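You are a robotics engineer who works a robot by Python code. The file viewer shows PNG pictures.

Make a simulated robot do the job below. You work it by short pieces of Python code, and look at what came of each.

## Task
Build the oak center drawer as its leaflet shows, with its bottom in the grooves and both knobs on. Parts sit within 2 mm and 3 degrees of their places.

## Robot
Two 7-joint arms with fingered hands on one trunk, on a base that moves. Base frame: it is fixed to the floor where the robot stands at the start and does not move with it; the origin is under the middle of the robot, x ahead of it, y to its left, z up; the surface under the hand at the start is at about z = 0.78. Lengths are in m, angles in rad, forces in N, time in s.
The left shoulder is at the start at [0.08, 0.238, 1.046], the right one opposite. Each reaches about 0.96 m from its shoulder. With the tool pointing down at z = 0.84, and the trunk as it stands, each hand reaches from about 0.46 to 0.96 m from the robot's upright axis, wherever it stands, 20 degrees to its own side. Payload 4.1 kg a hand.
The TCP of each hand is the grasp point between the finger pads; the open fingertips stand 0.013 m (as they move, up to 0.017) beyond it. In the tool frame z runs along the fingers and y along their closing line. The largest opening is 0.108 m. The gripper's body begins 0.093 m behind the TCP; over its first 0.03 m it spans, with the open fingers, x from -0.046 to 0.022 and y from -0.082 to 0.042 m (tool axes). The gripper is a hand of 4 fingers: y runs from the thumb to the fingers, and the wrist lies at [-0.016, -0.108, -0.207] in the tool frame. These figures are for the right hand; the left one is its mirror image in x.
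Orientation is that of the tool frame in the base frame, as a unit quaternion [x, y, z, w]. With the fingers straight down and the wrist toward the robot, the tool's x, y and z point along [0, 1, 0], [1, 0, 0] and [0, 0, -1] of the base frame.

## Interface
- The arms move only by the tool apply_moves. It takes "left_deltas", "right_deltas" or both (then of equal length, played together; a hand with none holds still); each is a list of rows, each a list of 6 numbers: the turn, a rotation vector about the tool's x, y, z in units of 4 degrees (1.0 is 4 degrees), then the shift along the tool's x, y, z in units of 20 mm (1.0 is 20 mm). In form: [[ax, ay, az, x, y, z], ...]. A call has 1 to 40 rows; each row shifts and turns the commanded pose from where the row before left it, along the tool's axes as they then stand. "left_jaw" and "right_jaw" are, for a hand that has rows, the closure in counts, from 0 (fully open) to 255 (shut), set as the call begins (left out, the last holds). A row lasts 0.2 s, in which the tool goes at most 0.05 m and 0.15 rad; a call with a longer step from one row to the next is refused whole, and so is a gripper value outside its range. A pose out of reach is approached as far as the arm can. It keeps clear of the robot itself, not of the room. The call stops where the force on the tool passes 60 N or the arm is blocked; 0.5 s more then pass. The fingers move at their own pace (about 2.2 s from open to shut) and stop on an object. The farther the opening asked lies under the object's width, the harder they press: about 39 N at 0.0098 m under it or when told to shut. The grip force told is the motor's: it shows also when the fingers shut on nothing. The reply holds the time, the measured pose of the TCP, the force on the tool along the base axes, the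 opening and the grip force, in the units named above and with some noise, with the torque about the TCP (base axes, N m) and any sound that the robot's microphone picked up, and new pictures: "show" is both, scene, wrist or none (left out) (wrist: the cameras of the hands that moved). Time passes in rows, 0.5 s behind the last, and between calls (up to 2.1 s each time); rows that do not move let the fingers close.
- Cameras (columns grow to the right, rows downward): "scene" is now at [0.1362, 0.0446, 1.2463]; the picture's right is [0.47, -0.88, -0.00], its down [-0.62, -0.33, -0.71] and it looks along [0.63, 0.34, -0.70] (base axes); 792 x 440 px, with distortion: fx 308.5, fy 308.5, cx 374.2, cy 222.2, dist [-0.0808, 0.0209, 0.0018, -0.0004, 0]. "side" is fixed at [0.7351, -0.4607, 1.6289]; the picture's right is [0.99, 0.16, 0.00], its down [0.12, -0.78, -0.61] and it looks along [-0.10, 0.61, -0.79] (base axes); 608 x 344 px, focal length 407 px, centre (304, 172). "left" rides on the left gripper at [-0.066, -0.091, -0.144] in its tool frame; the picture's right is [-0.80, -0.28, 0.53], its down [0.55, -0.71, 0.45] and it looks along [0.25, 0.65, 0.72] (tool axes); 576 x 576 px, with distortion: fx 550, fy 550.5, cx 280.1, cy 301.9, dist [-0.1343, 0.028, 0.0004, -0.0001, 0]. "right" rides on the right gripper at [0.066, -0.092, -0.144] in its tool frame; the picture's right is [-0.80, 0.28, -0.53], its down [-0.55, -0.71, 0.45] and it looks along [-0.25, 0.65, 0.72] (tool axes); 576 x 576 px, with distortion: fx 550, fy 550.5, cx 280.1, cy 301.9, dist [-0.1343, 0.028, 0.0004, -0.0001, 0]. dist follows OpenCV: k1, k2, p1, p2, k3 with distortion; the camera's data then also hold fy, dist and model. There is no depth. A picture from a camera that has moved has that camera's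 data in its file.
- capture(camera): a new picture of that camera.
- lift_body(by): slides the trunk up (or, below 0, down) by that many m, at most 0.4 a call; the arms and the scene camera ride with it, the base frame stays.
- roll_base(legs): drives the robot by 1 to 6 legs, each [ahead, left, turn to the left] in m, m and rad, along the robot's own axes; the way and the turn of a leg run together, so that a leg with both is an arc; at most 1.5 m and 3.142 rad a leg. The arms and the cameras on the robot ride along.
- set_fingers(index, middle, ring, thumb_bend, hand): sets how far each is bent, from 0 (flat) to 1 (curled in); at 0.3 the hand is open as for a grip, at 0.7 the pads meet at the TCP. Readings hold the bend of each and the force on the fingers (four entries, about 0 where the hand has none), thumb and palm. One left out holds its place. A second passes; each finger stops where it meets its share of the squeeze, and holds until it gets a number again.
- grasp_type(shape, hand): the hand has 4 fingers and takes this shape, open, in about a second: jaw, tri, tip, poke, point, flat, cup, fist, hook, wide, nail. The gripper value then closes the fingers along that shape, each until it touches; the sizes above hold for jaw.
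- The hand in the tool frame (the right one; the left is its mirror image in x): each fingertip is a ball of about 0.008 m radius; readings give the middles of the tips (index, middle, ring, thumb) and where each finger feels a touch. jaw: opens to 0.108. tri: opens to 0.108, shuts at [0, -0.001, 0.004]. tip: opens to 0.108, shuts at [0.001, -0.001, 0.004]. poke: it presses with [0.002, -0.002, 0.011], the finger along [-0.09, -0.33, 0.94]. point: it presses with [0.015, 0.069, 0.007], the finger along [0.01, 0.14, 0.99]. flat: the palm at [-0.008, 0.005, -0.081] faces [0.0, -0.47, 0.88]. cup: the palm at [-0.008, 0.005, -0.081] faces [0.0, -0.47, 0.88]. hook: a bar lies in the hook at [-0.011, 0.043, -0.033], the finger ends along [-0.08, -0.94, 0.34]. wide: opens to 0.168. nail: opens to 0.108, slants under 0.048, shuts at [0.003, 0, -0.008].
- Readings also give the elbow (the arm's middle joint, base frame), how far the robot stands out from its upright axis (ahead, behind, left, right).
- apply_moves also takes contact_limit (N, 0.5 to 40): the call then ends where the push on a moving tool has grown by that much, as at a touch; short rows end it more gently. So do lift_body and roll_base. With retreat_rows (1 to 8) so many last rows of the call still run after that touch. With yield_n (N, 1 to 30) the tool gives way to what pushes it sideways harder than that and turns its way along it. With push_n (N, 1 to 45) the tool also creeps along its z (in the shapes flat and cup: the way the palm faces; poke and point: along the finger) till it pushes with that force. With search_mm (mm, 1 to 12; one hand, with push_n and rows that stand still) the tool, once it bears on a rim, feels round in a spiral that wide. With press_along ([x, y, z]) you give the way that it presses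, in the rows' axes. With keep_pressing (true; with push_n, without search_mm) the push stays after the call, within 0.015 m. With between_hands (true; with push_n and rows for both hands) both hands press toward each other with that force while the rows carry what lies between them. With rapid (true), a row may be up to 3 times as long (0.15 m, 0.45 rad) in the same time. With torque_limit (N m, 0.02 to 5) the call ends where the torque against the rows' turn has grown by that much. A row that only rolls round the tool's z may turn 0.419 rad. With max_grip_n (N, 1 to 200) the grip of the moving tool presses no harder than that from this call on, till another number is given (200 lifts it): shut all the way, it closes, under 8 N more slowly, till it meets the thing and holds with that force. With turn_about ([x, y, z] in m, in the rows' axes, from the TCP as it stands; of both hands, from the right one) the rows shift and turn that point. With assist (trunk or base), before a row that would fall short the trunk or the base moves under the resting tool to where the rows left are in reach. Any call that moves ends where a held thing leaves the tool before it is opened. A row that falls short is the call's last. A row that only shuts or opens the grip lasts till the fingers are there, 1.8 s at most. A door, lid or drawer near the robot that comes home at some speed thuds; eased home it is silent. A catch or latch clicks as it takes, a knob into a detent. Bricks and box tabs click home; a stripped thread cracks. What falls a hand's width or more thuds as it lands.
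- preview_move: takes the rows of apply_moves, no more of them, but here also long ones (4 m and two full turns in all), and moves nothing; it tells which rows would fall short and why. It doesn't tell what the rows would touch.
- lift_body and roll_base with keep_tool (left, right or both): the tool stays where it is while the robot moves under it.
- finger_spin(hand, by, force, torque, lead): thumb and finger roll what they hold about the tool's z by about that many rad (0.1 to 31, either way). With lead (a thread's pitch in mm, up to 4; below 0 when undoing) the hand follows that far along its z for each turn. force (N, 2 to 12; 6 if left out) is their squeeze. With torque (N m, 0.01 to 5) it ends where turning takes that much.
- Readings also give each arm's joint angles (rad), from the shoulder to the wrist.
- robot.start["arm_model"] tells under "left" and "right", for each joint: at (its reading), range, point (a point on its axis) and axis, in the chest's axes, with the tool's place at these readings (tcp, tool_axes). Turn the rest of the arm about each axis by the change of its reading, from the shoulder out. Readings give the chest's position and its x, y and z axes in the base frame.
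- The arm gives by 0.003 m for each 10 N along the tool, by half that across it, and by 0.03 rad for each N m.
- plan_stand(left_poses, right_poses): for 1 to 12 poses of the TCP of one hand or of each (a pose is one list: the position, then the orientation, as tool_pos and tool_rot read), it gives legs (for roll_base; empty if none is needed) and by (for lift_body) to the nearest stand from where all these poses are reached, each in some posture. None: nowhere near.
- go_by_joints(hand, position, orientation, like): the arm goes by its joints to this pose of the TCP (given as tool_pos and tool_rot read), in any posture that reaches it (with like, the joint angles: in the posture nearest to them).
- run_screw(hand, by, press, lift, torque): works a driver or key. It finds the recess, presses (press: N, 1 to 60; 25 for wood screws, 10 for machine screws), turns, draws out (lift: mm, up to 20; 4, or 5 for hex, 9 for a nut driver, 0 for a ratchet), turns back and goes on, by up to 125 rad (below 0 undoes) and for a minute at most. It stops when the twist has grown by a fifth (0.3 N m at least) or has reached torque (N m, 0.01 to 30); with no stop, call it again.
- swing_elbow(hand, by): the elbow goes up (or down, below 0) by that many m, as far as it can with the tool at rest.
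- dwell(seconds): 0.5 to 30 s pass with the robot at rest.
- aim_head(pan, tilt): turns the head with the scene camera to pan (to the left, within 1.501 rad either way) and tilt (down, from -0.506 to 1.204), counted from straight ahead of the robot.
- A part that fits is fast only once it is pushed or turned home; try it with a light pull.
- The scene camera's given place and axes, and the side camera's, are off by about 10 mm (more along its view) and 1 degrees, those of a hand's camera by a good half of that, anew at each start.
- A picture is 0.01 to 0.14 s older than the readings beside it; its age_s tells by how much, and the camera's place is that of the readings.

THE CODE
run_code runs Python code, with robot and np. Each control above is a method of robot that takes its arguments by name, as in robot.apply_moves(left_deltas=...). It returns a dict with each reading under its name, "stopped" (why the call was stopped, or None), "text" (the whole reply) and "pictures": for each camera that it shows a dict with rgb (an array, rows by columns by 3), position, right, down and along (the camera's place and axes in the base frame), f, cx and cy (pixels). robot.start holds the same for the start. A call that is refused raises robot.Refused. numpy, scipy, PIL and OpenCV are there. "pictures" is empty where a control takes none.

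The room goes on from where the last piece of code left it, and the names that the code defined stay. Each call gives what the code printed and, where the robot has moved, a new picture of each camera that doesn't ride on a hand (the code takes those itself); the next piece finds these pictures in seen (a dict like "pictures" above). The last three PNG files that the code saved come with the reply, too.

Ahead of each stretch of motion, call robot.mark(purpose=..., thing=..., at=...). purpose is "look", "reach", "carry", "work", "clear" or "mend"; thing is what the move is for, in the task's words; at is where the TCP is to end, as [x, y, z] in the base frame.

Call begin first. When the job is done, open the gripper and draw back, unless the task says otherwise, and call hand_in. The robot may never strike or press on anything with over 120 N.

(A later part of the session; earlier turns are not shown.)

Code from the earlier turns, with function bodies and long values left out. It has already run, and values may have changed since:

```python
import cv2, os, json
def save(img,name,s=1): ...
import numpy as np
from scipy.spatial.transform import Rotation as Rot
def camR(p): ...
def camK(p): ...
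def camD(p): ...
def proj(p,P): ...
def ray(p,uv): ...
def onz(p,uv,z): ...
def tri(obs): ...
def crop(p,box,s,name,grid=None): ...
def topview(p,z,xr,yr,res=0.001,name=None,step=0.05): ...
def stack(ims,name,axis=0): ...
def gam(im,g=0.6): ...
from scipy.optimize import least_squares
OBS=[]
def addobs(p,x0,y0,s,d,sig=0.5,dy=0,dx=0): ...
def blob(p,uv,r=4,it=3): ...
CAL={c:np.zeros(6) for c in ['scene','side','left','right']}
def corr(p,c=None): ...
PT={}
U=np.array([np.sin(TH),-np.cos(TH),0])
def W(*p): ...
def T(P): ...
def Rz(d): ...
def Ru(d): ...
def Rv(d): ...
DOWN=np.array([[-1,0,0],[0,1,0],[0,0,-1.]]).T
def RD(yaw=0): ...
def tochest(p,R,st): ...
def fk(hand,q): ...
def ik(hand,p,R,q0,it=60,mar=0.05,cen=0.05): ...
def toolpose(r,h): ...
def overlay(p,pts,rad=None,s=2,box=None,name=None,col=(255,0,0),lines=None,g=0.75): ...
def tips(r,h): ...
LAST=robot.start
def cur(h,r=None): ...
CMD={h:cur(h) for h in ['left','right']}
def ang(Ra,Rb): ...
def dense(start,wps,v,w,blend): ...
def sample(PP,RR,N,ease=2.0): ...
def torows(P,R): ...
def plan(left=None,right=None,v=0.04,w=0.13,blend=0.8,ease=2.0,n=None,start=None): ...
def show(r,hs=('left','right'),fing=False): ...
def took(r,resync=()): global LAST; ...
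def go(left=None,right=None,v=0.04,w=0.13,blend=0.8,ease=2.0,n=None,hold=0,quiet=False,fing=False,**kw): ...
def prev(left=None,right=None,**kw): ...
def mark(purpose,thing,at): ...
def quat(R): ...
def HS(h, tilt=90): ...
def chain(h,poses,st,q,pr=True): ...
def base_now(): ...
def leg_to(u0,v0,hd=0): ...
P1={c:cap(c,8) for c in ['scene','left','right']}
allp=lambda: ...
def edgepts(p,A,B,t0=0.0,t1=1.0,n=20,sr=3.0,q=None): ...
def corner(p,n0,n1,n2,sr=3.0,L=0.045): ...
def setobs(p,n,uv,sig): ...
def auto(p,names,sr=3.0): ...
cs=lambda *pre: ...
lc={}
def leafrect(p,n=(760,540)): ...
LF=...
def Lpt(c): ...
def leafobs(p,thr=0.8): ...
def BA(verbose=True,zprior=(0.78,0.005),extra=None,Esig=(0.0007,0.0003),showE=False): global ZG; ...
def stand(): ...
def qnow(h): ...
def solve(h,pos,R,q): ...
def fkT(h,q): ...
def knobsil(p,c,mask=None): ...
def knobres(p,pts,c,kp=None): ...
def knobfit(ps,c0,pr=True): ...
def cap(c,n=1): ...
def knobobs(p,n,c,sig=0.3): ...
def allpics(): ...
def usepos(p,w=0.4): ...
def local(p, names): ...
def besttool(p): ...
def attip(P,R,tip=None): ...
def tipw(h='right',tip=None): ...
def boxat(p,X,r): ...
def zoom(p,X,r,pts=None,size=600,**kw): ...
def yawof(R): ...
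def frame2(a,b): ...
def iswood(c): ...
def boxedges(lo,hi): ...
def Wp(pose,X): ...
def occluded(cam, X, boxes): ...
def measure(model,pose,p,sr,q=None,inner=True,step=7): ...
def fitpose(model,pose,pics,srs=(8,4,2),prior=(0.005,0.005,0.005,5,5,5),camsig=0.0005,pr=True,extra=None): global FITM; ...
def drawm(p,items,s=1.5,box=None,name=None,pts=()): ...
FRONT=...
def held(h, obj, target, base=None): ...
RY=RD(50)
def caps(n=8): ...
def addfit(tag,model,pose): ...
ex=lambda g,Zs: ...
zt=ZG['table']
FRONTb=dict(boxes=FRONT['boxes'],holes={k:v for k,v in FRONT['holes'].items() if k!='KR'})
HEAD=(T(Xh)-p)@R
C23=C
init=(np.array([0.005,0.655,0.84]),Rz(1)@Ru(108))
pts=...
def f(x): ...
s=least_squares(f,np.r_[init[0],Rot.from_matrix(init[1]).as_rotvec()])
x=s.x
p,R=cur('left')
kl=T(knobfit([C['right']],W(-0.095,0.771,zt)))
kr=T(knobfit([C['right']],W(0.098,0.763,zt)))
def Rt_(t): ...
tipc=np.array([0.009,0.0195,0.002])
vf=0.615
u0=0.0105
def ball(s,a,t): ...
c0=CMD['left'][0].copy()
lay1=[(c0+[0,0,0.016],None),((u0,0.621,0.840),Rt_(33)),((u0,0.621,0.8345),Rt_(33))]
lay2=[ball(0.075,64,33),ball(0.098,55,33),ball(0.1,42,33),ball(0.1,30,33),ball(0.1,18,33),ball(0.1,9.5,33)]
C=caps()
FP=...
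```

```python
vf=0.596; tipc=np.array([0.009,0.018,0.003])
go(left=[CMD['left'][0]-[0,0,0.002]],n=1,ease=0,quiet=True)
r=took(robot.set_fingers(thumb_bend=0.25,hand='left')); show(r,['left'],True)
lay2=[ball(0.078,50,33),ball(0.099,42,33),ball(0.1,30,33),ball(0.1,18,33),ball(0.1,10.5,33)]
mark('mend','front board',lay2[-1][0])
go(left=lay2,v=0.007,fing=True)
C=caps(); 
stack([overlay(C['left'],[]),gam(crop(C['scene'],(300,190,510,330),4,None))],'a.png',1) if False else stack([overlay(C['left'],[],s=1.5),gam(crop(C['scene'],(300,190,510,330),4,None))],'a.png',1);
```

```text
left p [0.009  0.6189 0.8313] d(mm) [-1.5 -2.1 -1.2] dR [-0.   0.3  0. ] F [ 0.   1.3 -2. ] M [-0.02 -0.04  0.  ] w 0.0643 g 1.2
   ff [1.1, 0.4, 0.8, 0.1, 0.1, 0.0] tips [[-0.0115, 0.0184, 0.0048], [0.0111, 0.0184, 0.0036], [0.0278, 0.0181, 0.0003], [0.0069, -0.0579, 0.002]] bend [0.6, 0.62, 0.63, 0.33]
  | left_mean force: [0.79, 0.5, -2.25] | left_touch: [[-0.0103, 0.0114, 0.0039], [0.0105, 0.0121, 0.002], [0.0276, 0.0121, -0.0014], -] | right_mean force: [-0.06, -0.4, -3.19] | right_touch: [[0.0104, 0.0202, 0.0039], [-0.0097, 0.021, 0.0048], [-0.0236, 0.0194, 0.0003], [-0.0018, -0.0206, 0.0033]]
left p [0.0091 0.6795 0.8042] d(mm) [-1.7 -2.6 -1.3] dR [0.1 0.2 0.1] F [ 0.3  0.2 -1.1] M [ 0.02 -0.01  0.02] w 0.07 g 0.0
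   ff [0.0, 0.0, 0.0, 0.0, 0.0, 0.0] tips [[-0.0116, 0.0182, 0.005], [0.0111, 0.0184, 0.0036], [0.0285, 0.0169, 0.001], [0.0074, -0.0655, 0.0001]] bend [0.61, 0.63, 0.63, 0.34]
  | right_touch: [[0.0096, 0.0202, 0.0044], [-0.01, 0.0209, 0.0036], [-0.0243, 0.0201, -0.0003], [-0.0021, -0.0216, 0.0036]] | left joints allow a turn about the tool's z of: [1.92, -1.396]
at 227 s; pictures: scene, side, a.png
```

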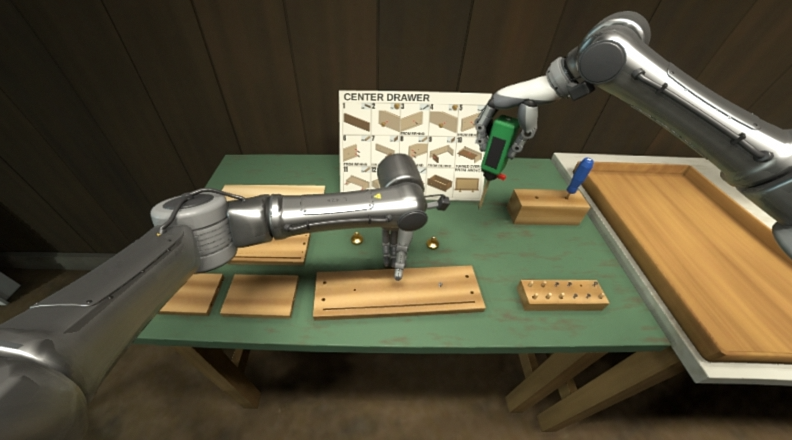

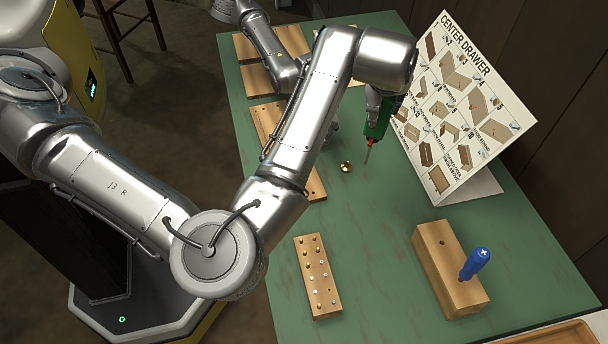

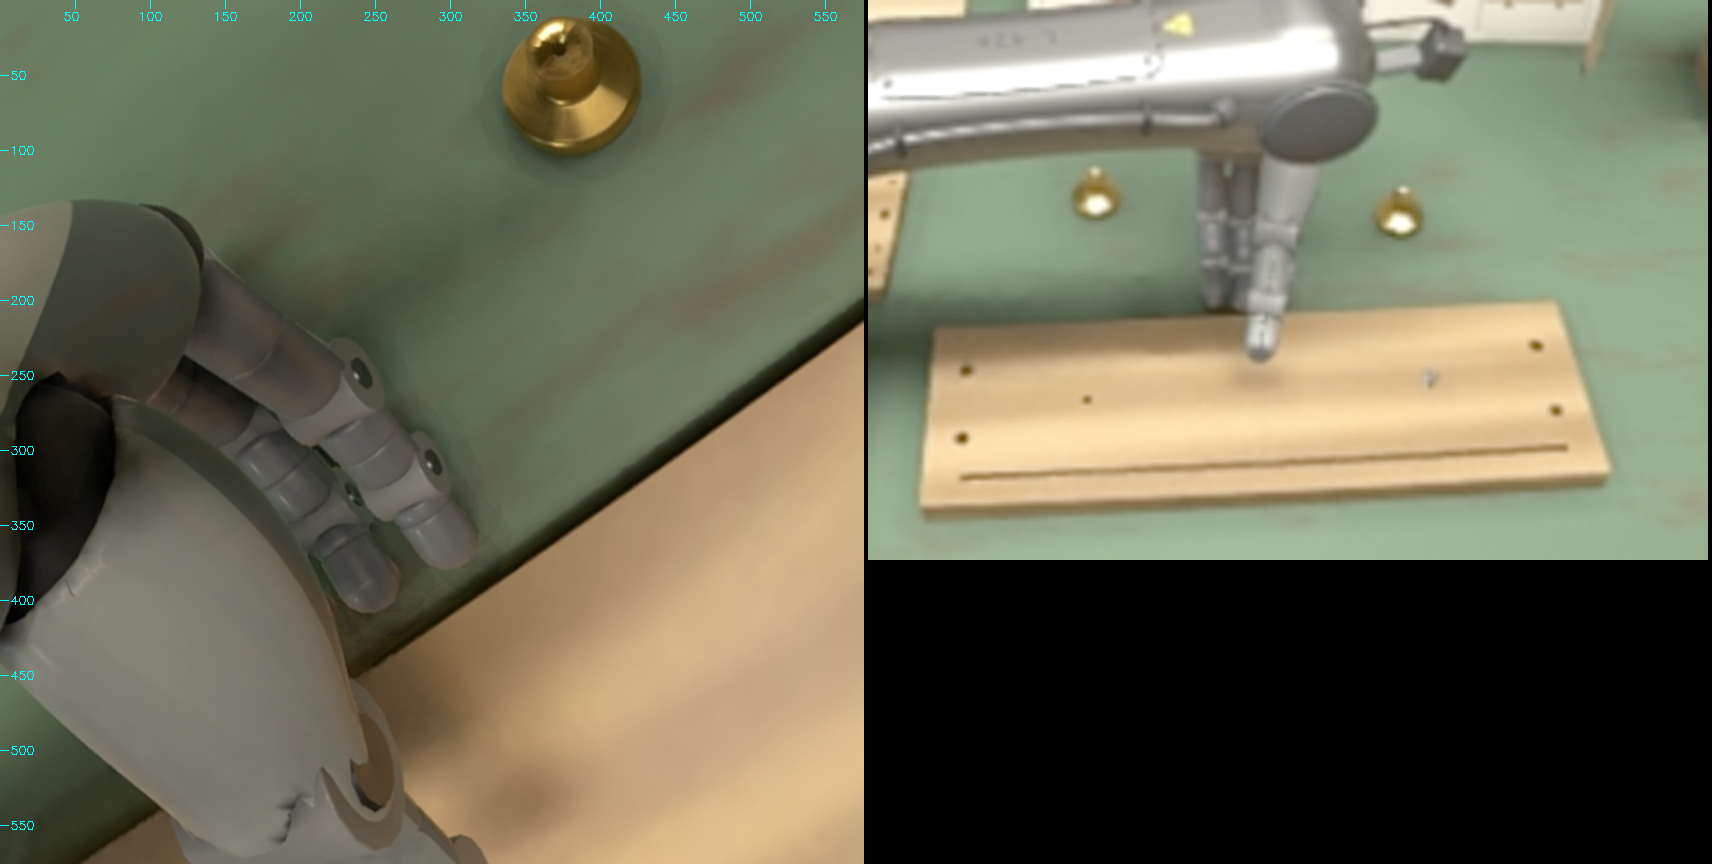

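```python
FP=fitpose(FRONTb,(np.array([0.007,0.63,0.7985]),Rz(3)),[C['scene'],C['side'],C['left']],(20,10,5,2),prior=(0.01,0.02,0.0005,0.2,0.2,5))
knobfit([C['left']],W(kr)); knobfit([C['scene']],W(kr)); knobfit([C['scene']],W(kl))
fy=np.degrees(Rot.from_matrix(FP[1]).as_rotvec()[2]); Rf=Rz(fy)@Ru(1.7)@DOWN
fc=T(Wp(FP,(0,-0.0043,0))); pf=np.r_[fc[:2],0.82]-Rf@[0.008,0.0005,0]; print(pf,fy)
mark('reach','front board',(pf[0],pf[1],0.79))
go(left=[(CMD['left'][0]+[0,0.005,0.02],None),((pf[0],pf[1]+0.02,0.845),Rt_(10)),(pf,Rf)],v=0.012,w=0.07,left_jaw=66,fing=True)
```

```text
fit [0.0047 0.623  0.7984] rot [-0.03 -0.01  3.8 ] sd [0.35 0.4  0.4 ] [0.19 0.14 0.12]
    scene 60 edge mad 0.10 holes [[-0.0, -0.3], [0.2, 1.8], [0.0, -0.0], [-0.0, -0.0], [-0.1, 0.0]] cam [0.  0.1 0.1]
    side 17 edge mad 0.19 holes [[-0.5, -0.4], [-0.5, 0.2], [0.3, 0.0], [-0.1, 0.0]] cam [-0.  -0.1 -0. ]
    left 0 edge mad 0.00 holes  cam [0. 0. 0.]
knob [0.1007 0.763  0.781 ] n 77 med 0.01 mad 0.05
knob [0.0997 0.7617 0.781 ] n 73 med -0.15 mad 0.3
knob [-0.0938  0.7743  0.781 ] n 67 med -0.03 mad 0.32
[0.013  0.6187 0.82  ] 3.8037615354884866
left p [0.012  0.6155 0.8199] d(mm) [-1.  -3.2 -0.1] dR [-0.   0.1 -0.3] F [-0.4  0.2  0.1] M [ 0.02 -0.03  0.  ] w 0.1247 g 0.1
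   ff [0.0, 0.1, 0.0, 0.0, 0.1, 0.1] tips [[-0.0072, 0.0699, -0.0002], [0.0102, 0.0695, -0.001], [0.0279, 0.0702, -0.0051], [0.0084, -0.0689, -0.004]] bend [0.27, 0.26, 0.25, 0.1]
  | right_touch: [[0.0099, 0.0197, 0.0042], [-0.0104, 0.0213, 0.0047], [-0.0242, 0.02, 0.0001], [-0.0021, -0.021, 0.0029]] | left joints allow a turn about the tool's z of: [4.363, -1.047]
at 230 s; pictures: scene, side
```

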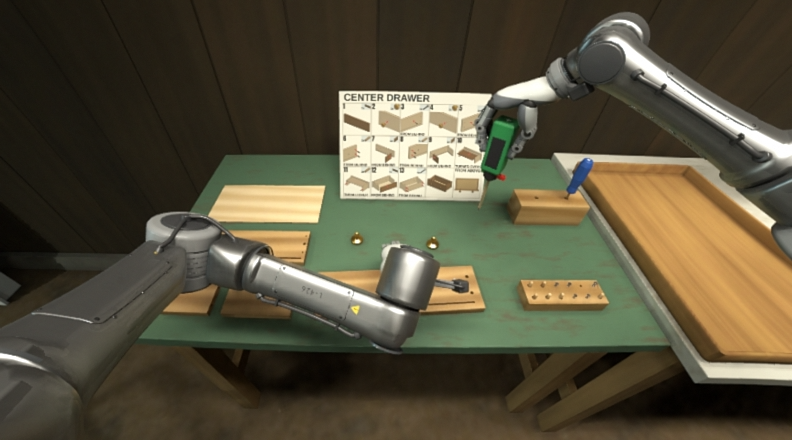

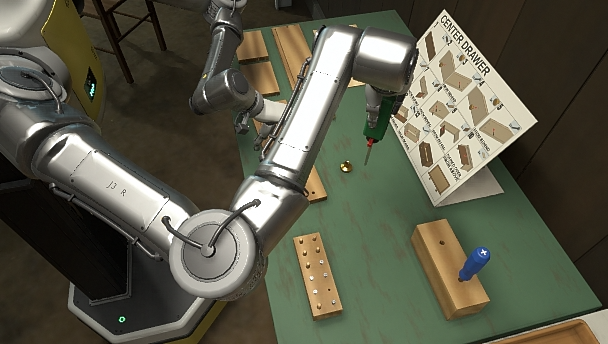

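```python
def resync(*hs):
    for h in hs: CMD[h]=(cur(h)[0],CMD[h][1])
resync('left')
go(left=[(pf[0],pf[1],0.803),(pf[0],pf[1],0.7893)],v=0.006,ease=0,contact_limit=5)
go(left=[(None,None)],n=5,left_jaw=255,fing=True)
C=caps(); 
FP=fitpose(FRONTb,FP,[C['scene'],C['side'],C['left']],(6,3,2))
print('tips in board',[((T(t)-FP[0])@FP[1]).round(4) for t in tips(LAST,'left')])
stack([drawm(C['left'],[(FRONT,FP)]),zoom(C['left'],Wp(FP,(0.095,0,0.004)),30,[],size=840)],'a.png',1);
```

```text
left p [0.0116 0.6194 0.7884] d(mm) [-1.4  0.6 -0.9] dR [-0.1  0.  -0.3] F [-0.9 -0.8 -0.2] M [0.02 0.01 0.  ] w 0.1247 g 0.0
  | right_touch: [[0.0099, 0.0203, 0.0039], [-0.0099, 0.0215, 0.0034], [-0.0235, 0.02, 0.0007], [-0.0019, -0.0208, 0.0038]] | left joints allow a turn about the tool's z of: [4.538, -1.047]
left p [0.011  0.619  0.7899] d(mm) [-2.   0.3  0.6] dR [-0.   0.1 -0.2] F [-0.8 -1.4  4.1] M [ 0.02 -0.03  0.05] w 0.1026 g 38.7
   ff [21.9, 11.3, 6.4, 0.0, 41.4, 0.0] tips [[-0.0088, 0.0628, 0.0033], [0.0103, 0.0611, 0.0044], [0.0281, 0.0609, 0.0001], [0.0068, -0.0617, 0.0012]] bend [0.31, 0.31, 0.31, 0.35]
  | left_mean force: [0.71, 0.52, 2.19] | left_touch: [[-0.0092, 0.0575, -0.0042], [0.0097, 0.0572, 0.0043], [0.0289, 0.0571, 0.0002], [0.007, -0.0556, -0.0047]] | right_mean force: [-0.01, 0.02, -3.26] | right_touch: [[0.0099, 0.0198, 0.0036], [-0.0106, 0.0209, 0.0037], [-0.0244, 0.0198, 0.0001], [-0.0021, -0.0207, 0.0037]] | left joints allow a turn about the tool's z of: [4.538, -1.047]
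fit [0.0046 0.6228 0.7977] rot [0.19 0.09 4.02] sd [0.37 0.35 0.49] [0.19 0.14 0.11]
    scene 32 edge mad 0.10 holes [[0.0, 0.0], [-0.0, -0.0], [-0.1, -0.0]] cam [-0.1 -0.  -0.1]
    side 15 edge mad 0.20 holes [[-0.0, 0.1]] cam [ 0.1  0.  -0. ]
    left 44 edge mad 0.09 holes [[-0.1, -0.2]] cam [ 0.2 -0.1  0.3]
tips in board [array([ 0.0155,  0.0585, -0.0095]), array([-0.0036,  0.057 , -0.0106]), array([-0.0214,  0.0568, -0.0063]), array([-0.0011, -0.0659, -0.0106])]
at 234 s; pictures: scene, side, a.png
```

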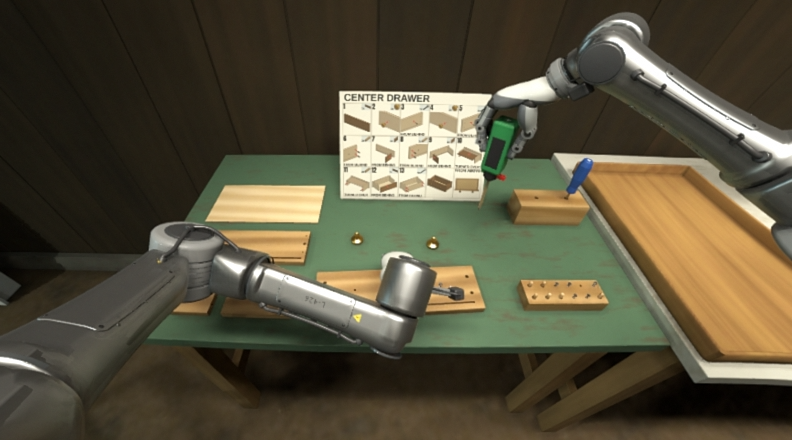

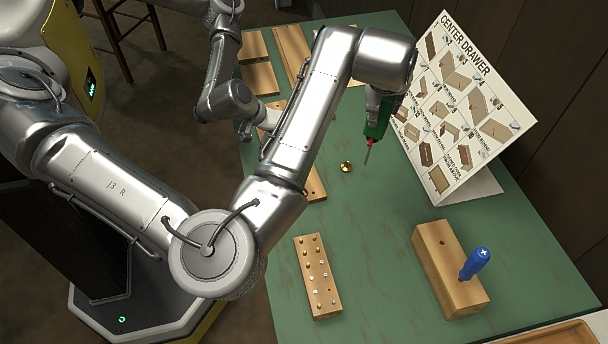

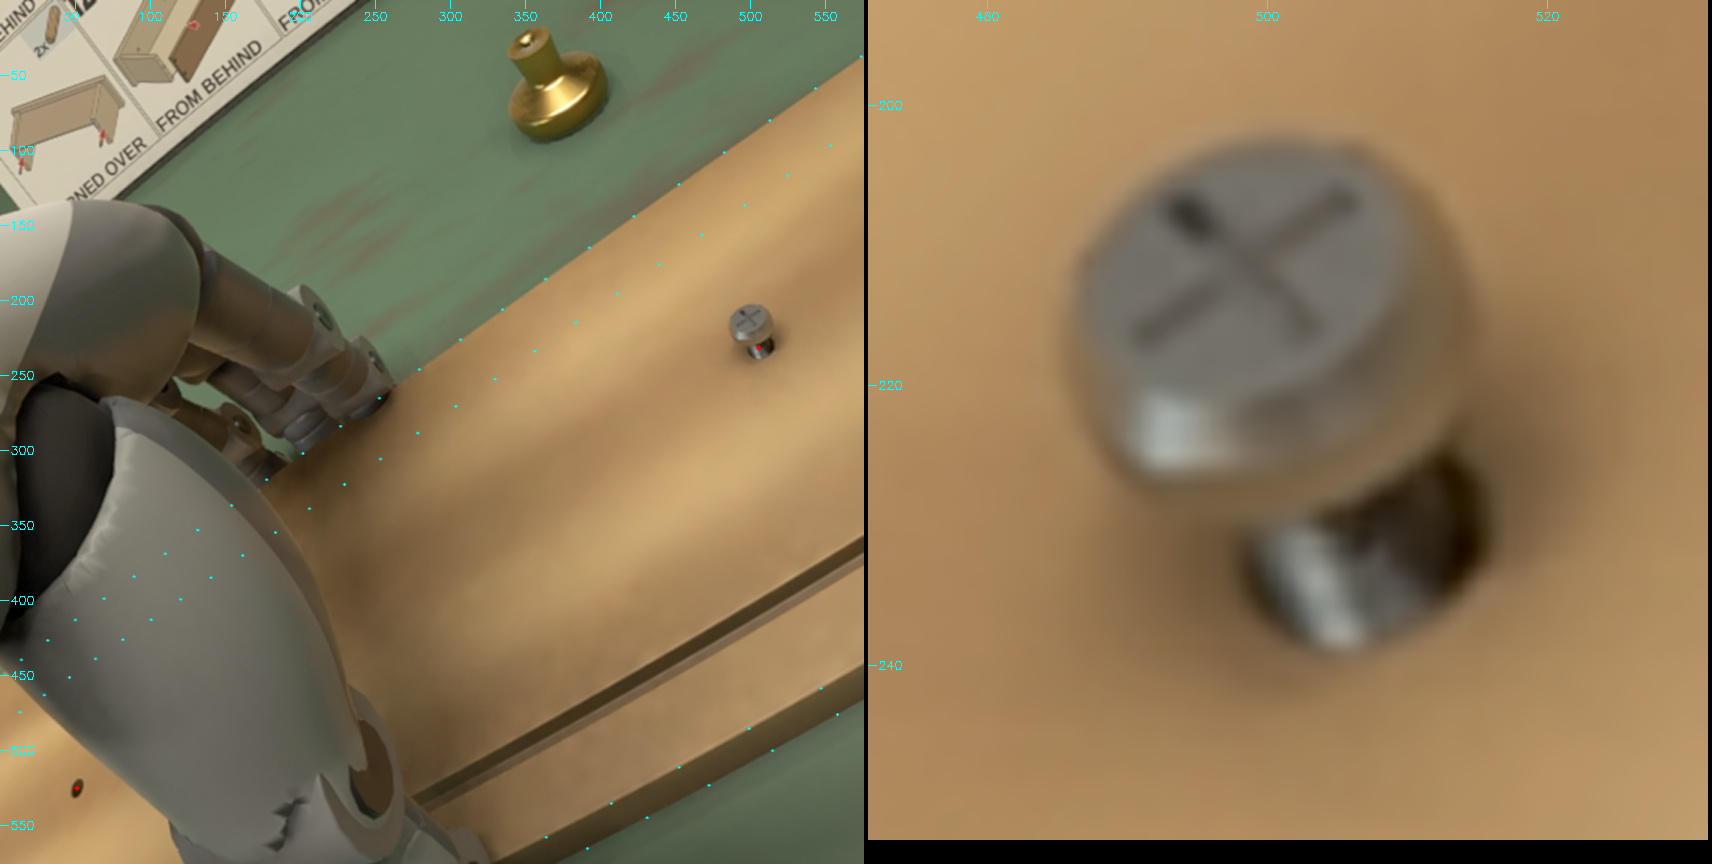

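```python
REF_FLUSH=C['left']
ks=[T(knobfit([p],W(kr))) for p in (C['left'],C23['right'],C['scene'])]
kr=np.array([0.1004,0.7632,zt]); kl=np.array([-0.0943,0.7748,zt])
_,KR_=frame2(kl,kr); ztop=0.8243
def front_at(knob,sx,dz): return (np.r_[knob[:2],ztop+dz]-KR_@[sx,0,0],KR_)
base=(CMD['left'][0]+[0,0,0.0008],CMD['left'][1])
tl=held('left',FP,front_at(kr,0.095,0.016),base)
mark('carry','front board',tl[0]-[0,0,0.016])
tr=attip(np.r_[kr[:2],ztop+0.045],RY,HEAD)
go(left=[CMD['left'][0]+[0,0,0.03],(CMD['left'][0]+[0,0.02,0.052],None),(tl[0]+[0,-0.03,0.008],tl[1]),tl],right=[(tr[0]+[0.04,0,0.03],None),tr],v=0.014,w=0.07,fing=True)
C=caps(); C24=C
FP=fitpose(FRONTb,front_at(kr,0.095,0.016),list(C.values()),(12,5,2))
for n in ('KL','KR'): print(n,T(Wp(FP,FRONT['holes'][n][0])))
stack([drawm(C['left'],[(FRONT,FP)]),drawm(C['right'],[(FRONT,FP)])],'a.png',1);
```

```text
knob [0.1   0.762 0.781] n 67 med 0.1 mad 0.29
knob [0.1003 0.7642 0.781 ] n 90 med 0.11 mad 0.23
knob [0.0996 0.7622 0.781 ] n 67 med -0.14 mad 0.25
left p [0.0138 0.7628 0.832 ] d(mm) [ 0.4 -0.9 -0.7] dR [-0.3  0.2  0.1] F [-0.1  1.  -4.5] M [-0.04 -0.04 -0.04] w 0.105 g 39.1
   ff [22.8, 12.7, 7.5, 0.0, 42.6, 0.0] tips [[-0.0106, 0.063, 0.002], [0.0094, 0.061, 0.0038], [0.0272, 0.0617, 0.0], [0.0068, -0.0617, 0.0012]] bend [0.29, 0.3, 0.3, 0.38]
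right p [0.0976 0.7606 1.0283] d(mm) [-1.  -1.  -2.7] dR [-0.3 -0.1 -0.2] F [ 0.5  0.2 -3.8] M [-0.02  0.04  0.01] w 0.0291 g 39.0
   ff [20.4, 11.9, 5.3, 0.0, 36.7, 0.0] tips [[0.0111, 0.0241, 0.0036], [-0.0097, 0.0256, 0.0044], [-0.0279, 0.0237, 0.0], [-0.0022, -0.0257, 0.0033]] bend [0.58, 0.57, 0.59, 0.55]
  | left_touch: [[-0.0105, 0.0568, -0.002], [0.0094, 0.0576, 0.004], [0.0263, 0.0577, -0.0002], [0.006, -0.0548, -0.0043]] | right_touch: [[0.0103, 0.02, 0.0045], [-0.0106, 0.0207, 0.0033], [-0.0246, 0.019, 0.0001], [-0.0011, -0.021, 0.0028]] | left joints allow a turn about the tool's z of: [1.047, -1.047] | right joints allow a turn about the tool's z of: [3.316, -3.142]
fit [0.008  0.7691 0.8379] rot [ 0.39  2.64 -3.81] sd [0.38 0.38 0.5 ] [0.22 0.12 0.09]
    left 39 edge mad 0.10 holes [[-0.0, -1.5]] cam [ 0.1 -0.7 -0.4]
    right 26 edge mad 0.08 holes [[-0.4, 0.0]] cam [ 0.2 -0.2 -0.2]
    scene 42 edge mad 0.16 holes [[-0.1, -0.1], [-0.1, -0.3]] cam [-0.1  0.2  0.2]
    side 20 edge mad 0.09 holes [[-0.1, 0.0], [-0.1, -0.1]] cam [-0.  0.  0.]
KL [-0.0867  0.7754  0.8423]
KR [0.1027 0.7628 0.8335]
at 238 s; pictures: scene, side, a.png
```

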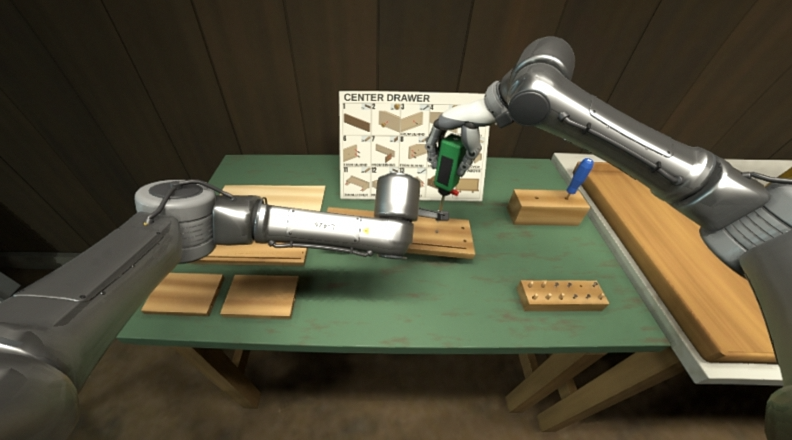

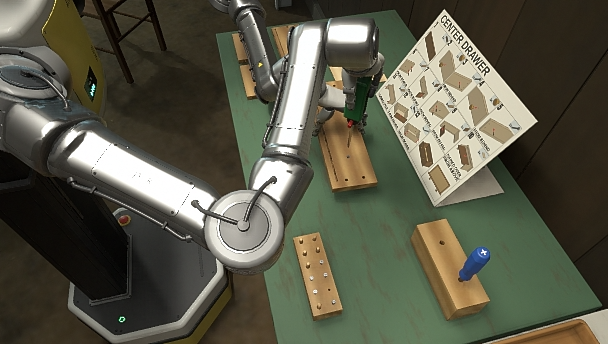

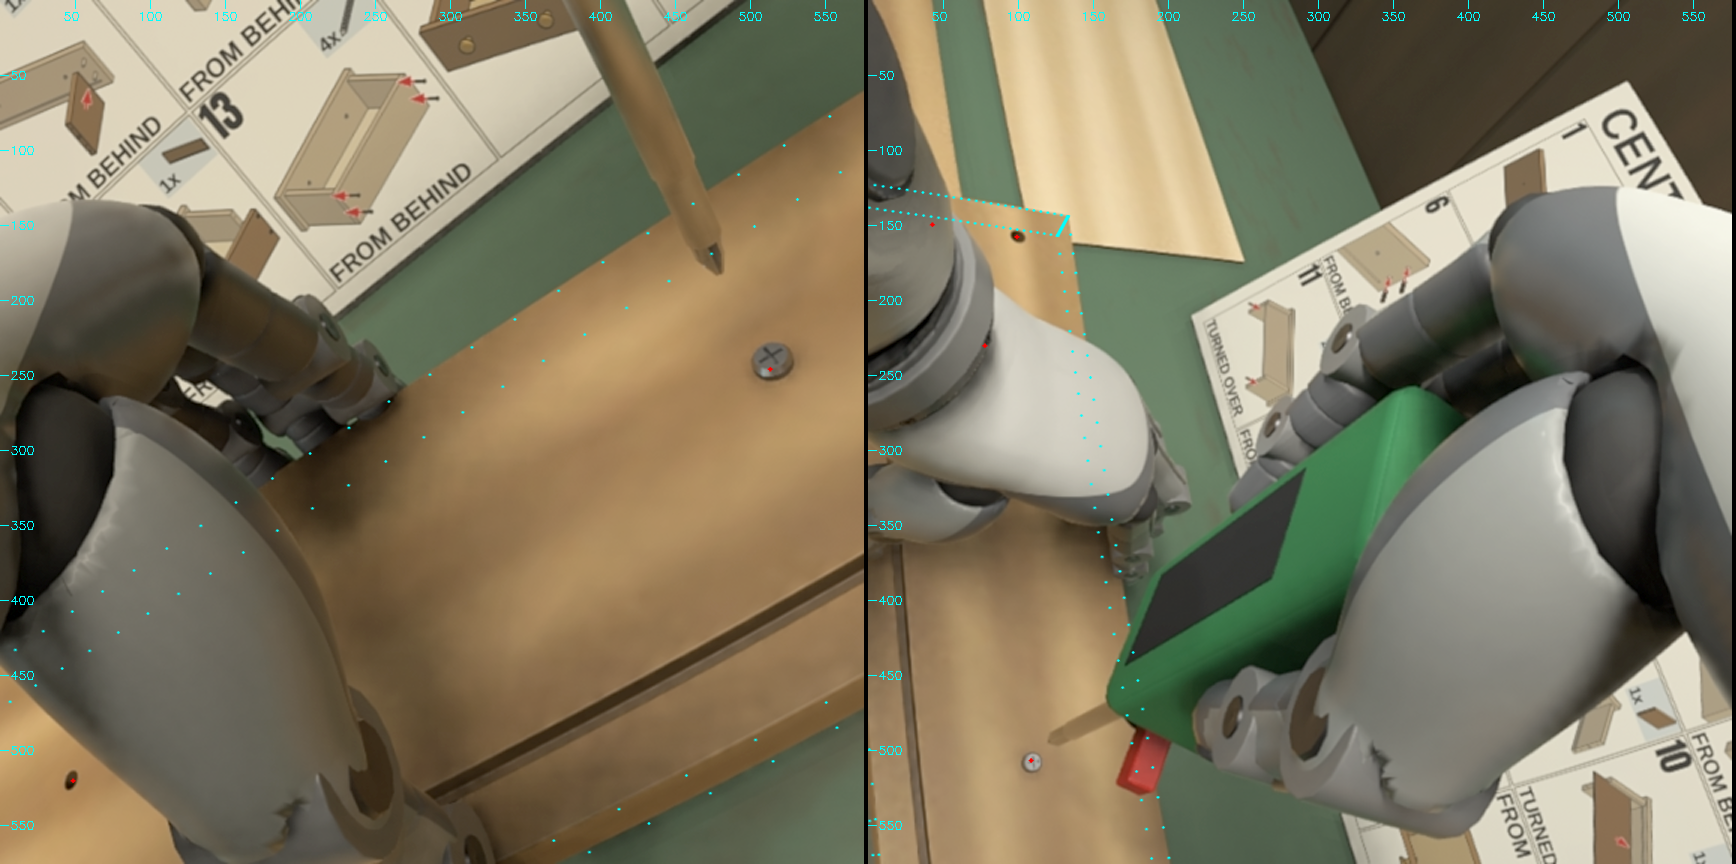

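```python
def fstep(dz,knob=None,sx=0.095,n=3,off=(0,0),**kw):
    global FP,C
    knob=kr if knob is None else knob
    tg=front_at(knob+np.r_[off,0],sx,dz); t=held('left',FP,tg)
    go(left=[t],n=n,ease=0,hold=2,quiet=True,**kw); r=LAST
    C=caps(); FP=fitpose(FRONTb,tg,list(C.values()),(5,2),pr=False)
    X=T(Wp(FP,(sx,0,-0.018))); print('F',T(r['left_mean force']).round(1),'hole-knob mm',((X-np.r_[knob[:2],ztop-0.018])*1000).round(2),'rot',np.degrees(Rot.from_matrix(FP[1]).as_rotvec()).round(2),[(m['p']['name'],(T(m['q']['position']-corr(m['p'])['position'])*1000).round(1)) for m in FITM])
def headview(sx=0.095,name='a.png'):
    ims=[]
    for m in FITM[:2]:
        p=m['p']; X=Wp(FP,(sx,0,0.005)); r=22 if p['name']=='left' else 14; box=boxat(p,X,r); s=840//(2*r); im=gam(crop(p,box,s,None,10),0.75)
        for h in np.arange(0,0.0121,0.002):
            uv=proj(m['q'],Wp(FP,(sx,0,h)))[0]; cv2.circle(im,(int((uv[0]-box[0]+0.5)*s),int((uv[1]-box[1]+0.5)*s)),3,(255,0,0),-1)
        ims.append(im)
    stack(ims,name,1)
fstep(0.0095); headview()
```

```text
F [ 0.  -0.1 -5.4] hole-knob mm [-0.91  1.14 11.35] rot [ 0.32 -1.11 -3.23] [('left', array([-0.1, -0.3,  0.3])), ('right', array([ 0.5, -0.1, -0.2])), ('scene', array([-0.2,  0.1,  0. ])), ('side', array([ 0.1,  0. , -0. ]))]
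at 240 s; pictures: scene, side, a.png
```

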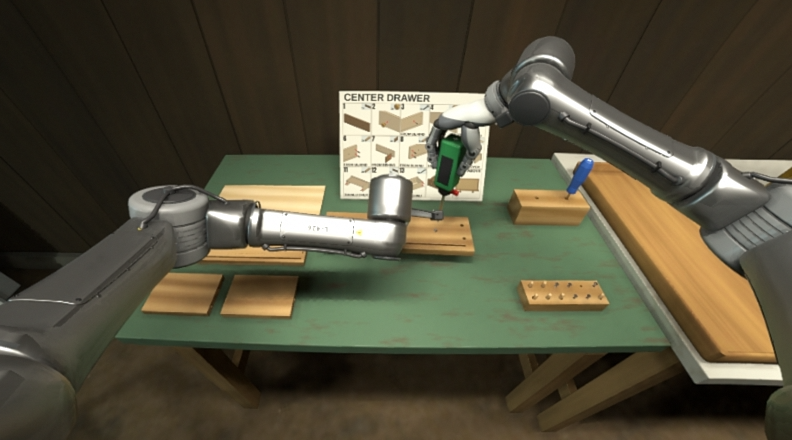

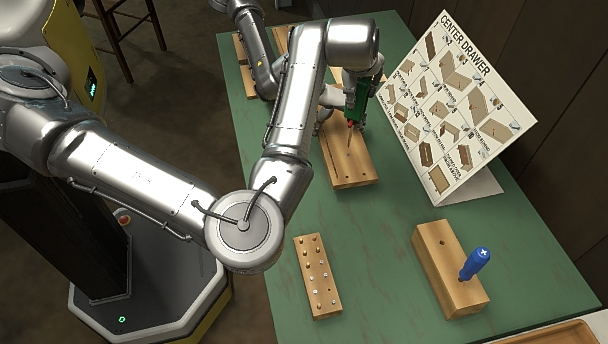

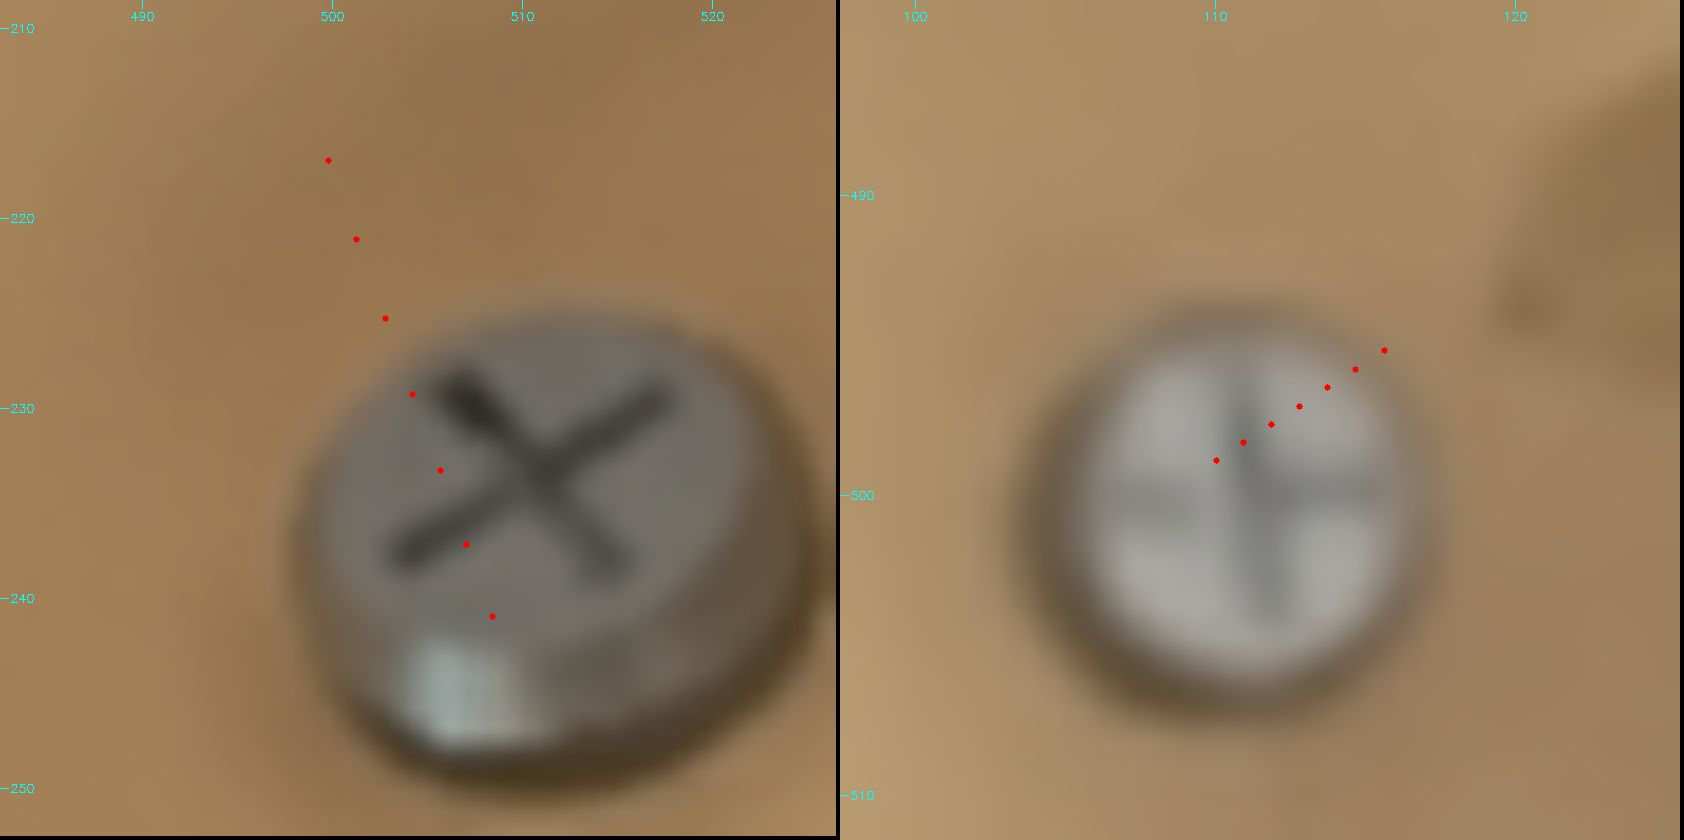

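```python
LP=np.array([PT[n] for n in LF if n in PT]); lc0=LP.mean(0); nrm=np.linalg.svd(LP-lc0)[2][2]; print('plane rms',np.std((LP-lc0)@nrm),T(nrm))
def refine_pts(p,X,uv,sig,prior=(0.001,0.0008)):
    def f(x): return np.r_[((proj(corr(p,CAL[p['name']]+x),X)-uv)/np.array(sig).reshape(-1,1)).ravel(),x[:3]/prior[0],x[3:]/prior[1]]
    s=least_squares(f,np.zeros(6),x_scale=1e-3,loss='cauchy',f_scale=2); return s.x,np.median(np.abs(s.fun[:-6]))
def refine_obs(p):
    os_=[o for o in OBS if o[0] is p]; x,_=refine_pts(p,np.array([PT[o[1]] for o in os_]),np.array([o[2] for o in os_]),[o[3] for o in os_]); return corr(p,CAL[p['name']]+x)
lx=U-(U@nrm)*nrm; lx/=np.linalg.norm(lx); ly=np.cross(nrm,lx); ly*=-np.sign(ly[2]); lo_=lc['tl']-((lc['tl']-lc0)@nrm)*nrm; RES=0.0005
GA,GB=np.meshgrid(np.arange(840),np.arange(610)); GP=lo_+GA.reshape(-1,1)*RES*lx+GB.reshape(-1,1)*RES*ly
def lrect(p,q):
    Q=(GP-q['position'])@camR(q); uv=proj(q,GP).astype(np.float32); uv[(Q[:,2]<0.03)|(np.hypot(Q[:,0],Q[:,1])>1.6*Q[:,2])]=-99
    return cv2.cvtColor(cv2.remap(p['rgb'],uv[:,0].reshape(GA.shape),uv[:,1].reshape(GA.shape),cv2.INTER_CUBIC),cv2.COLOR_RGB2GRAY).astype(np.float32)
LREF2=lrect(P1['left'],refine_obs(P1['left'])); okm=np.ones(GA.shape,np.uint8); okm[:420,:125]=0; okm[LREF2<3]=0; okm=cv2.erode(okm,np.ones((51,51),np.uint8),borderValue=0)
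LG=cv2.goodFeaturesToTrack(cv2.GaussianBlur(LREF2,(0,0),1.5),130,0.01,28,mask=okm,blockSize=15).reshape(-1,2).astype(int); print(len(LG))
def anchor(p,pr=False):
    if p['name']=='side': p['q']=corr(p); return p['q']
    q=corr(p); X=[];UV=[];SG=[]
    g=lrect(p,q); px=np.linalg.norm(lc0-q['position'])/q['f']/RES
    ref=cv2.GaussianBlur(LREF2,(0,0),max(0.8,0.8*np.sqrt(max(px*px-3.5,0.1)))); g=np.pad(cv2.GaussianBlur(g,(0,0),max(0.8,0.8*np.sqrt(max(3.5-px*px,0.1)))),20); h=20; m_=10
    for x,y in LG:
        S=g[y-h+20-m_:y+h+21+m_,x-h+20-m_:x+h+21+m_]
        if (S<3).any(): continue
        m=cv2.matchTemplate(S,ref[y-h:y+h+1,x-h:x+h+1],cv2.TM_CCOEFF_NORMED); j,i=np.unravel_index(m.argmax(),m.shape)
        if m[j,i]<0.9 or min(i,j)==0 or max(i,j)==2*m_: continue
        dx=i-m_+0.5*(m[j,i-1]-m[j,i+1])/(m[j,i-1]-2*m[j,i]+m[j,i+1]); dy=j-m_+0.5*(m[j-1,i]-m[j+1,i])/(m[j-1,i]-2*m[j,i]+m[j+1,i])
        X.append(lo_+x*RES*lx+y*RES*ly); UV.append(proj(q,lo_+(x+dx)*RES*lx+(y+dy)*RES*ly)[0]); SG.append(0.5)
    if len(X)<2: p['q']=q; p['na']=0; return q
    x,mad=refine_pts(p,np.array(X),np.array(UV),SG); p['E']=x; p['na']=len(X)
    if pr: print(p['name'],len(X),'mad %.2f'%(mad*0.5),np.degrees(x[:3]).round(2),T(camR(p)@x[3:]*1000).round(1))
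    return corr(p)
_corr=corr
def corr(p,c=None): return _corr(p,CAL[p['name']]+p.get('E',0)) if c is None else _corr(p,c)
for p,ks in [(REF_FLUSH,[kr]),(C23['right'],[kr,kl]),(C23['scene'],[kl]),(C23['left'],[])]:
    anchor(p,True)
    for k in ks: knobfit([p],W(k))
for c in C: anchor(C[c],True)
Xh,e=tri([(corr(C['left']),(511,233.2)),(corr(C['right']),(111.4,500.1))]); print('head',T(Xh),e)
FP=fitpose(FRONTb,FP,list(C.values()),(3,2),camsig=0.0002); print(T(Wp(FP,(0.095,0,0.003))))
stack([zoom(C['side'],Xh,10,size=600),zoom(C['scene'],Xh,10,size=600)],'a.png',1);
```

```text
plane rms 0.00026506965171382987 [ 0.0029  0.8642 -0.5032]
130
left 10 mad 0.03 [ 0.01 -0.02 -0.01] [-0.3  0.1  0.5]
knob [0.0998 0.7632 0.781 ] n 68 med 0.12 mad 0.26
right 18 mad 0.05 [-0.01 -0.07 -0.  ] [-0.6 -0.2 -1.5]
knob [0.1001 0.7631 0.781 ] n 90 med 0.05 mad 0.2
knob [-0.0942  0.7749  0.781 ] n 84 med 0.0 mad 0.15
scene 104 mad 0.07 [ 0.  0. -0.] [ 0.   0.2 -0.2]
knob [-0.0941  0.7747  0.781 ] n 66 med -0.28 mad 0.38
left 16 mad 0.06 [ 0.02 -0.02 -0.01] [-0.3  0.4  0.8]
left 18 mad 0.09 [-0.   -0.01 -0.01] [-0.5 -0.   0.3]
right 11 mad 0.05 [ 0.   -0.02 -0.02] [-0.5  0.1 -0.4]
scene 72 mad 0.07 [ 0.01 -0.   -0.01] [ 0.1  0.4 -0.2]
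head [0.0996 0.7635 0.8398] [array([-0.7, -0.1]), array([-0.2,  0.3])]
fit [0.0043 0.7695 0.8342] rot [ 0.24 -1.   -3.14] sd [0.33 0.23 0.3 ] [0.18 0.09 0.07]
    left 38 edge mad 0.07 holes [[-0.1, -1.4]] cam [-0.1 -0.2  0. ]
    right 27 edge mad 0.12 holes [[-0.3, 0.1]] cam [ 0.1  0.1 -0. ]
    scene 42 edge mad 0.19 holes [[-0.2, 0.1], [-0.3, -0.2]] cam [-0.  0.  0.]
    side 19 edge mad 0.15 holes [[0.0, 0.1], [0.1, -0.1]] cam [ 0.  0. -0.]
[0.0991 0.7643 0.8388]
at 240 s; pictures: a.png
```

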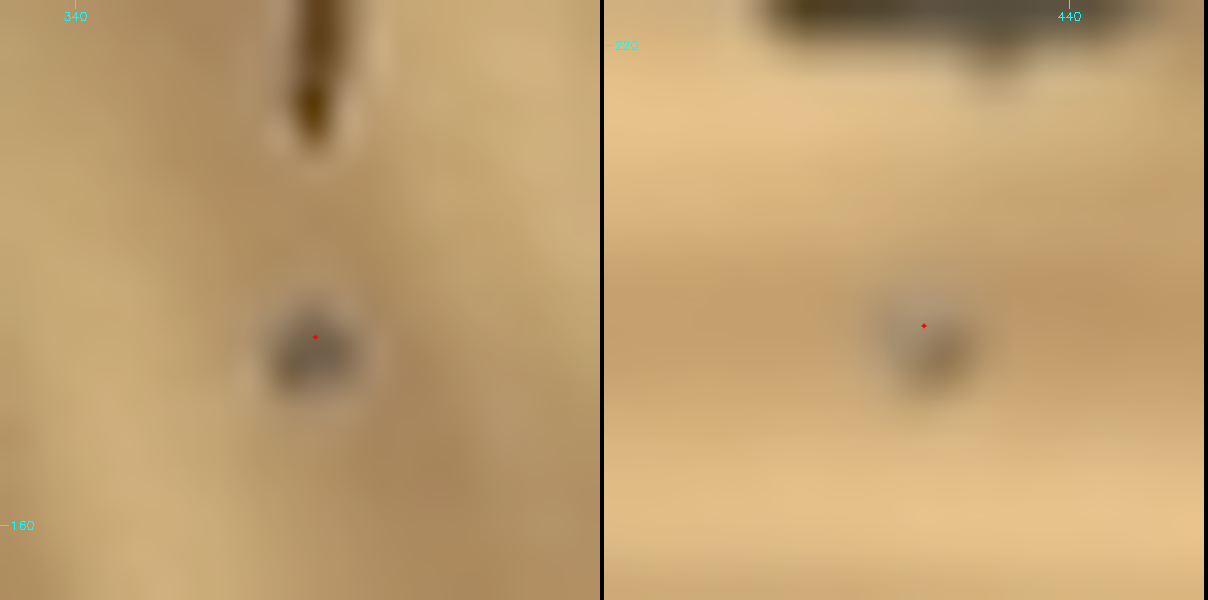

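```python
kr=np.array([0.1000,0.7631,zt]); kl=np.array([-0.0942,0.7748,zt]); _,KR_=frame2(kl,kr)
def caps(n=8):
    C={c:cap(c,n) for c in ['left','right','scene','side']}
    for p in C.values(): anchor(p)
    return C
_fit=fitpose
def fitpose(*a,**k): k.setdefault('camsig',0.0003); return _fit(*a,**k)
fstep(0.002,off=(-0.0002,0.0003),n=4); headview()
```

```text
F [ 0.2  0.1 -5.4] hole-knob mm [-0.22  0.23  0.54] rot [-0.13  0.06 -3.71] [('left', array([ 0.1, -0.3, -0.2])), ('right', array([0., 0., 0.])), ('scene', array([-0.1,  0.1,  0.1])), ('side', array([ 0., -0.,  0.]))]
at 241 s; pictures: scene, side, a.png
```

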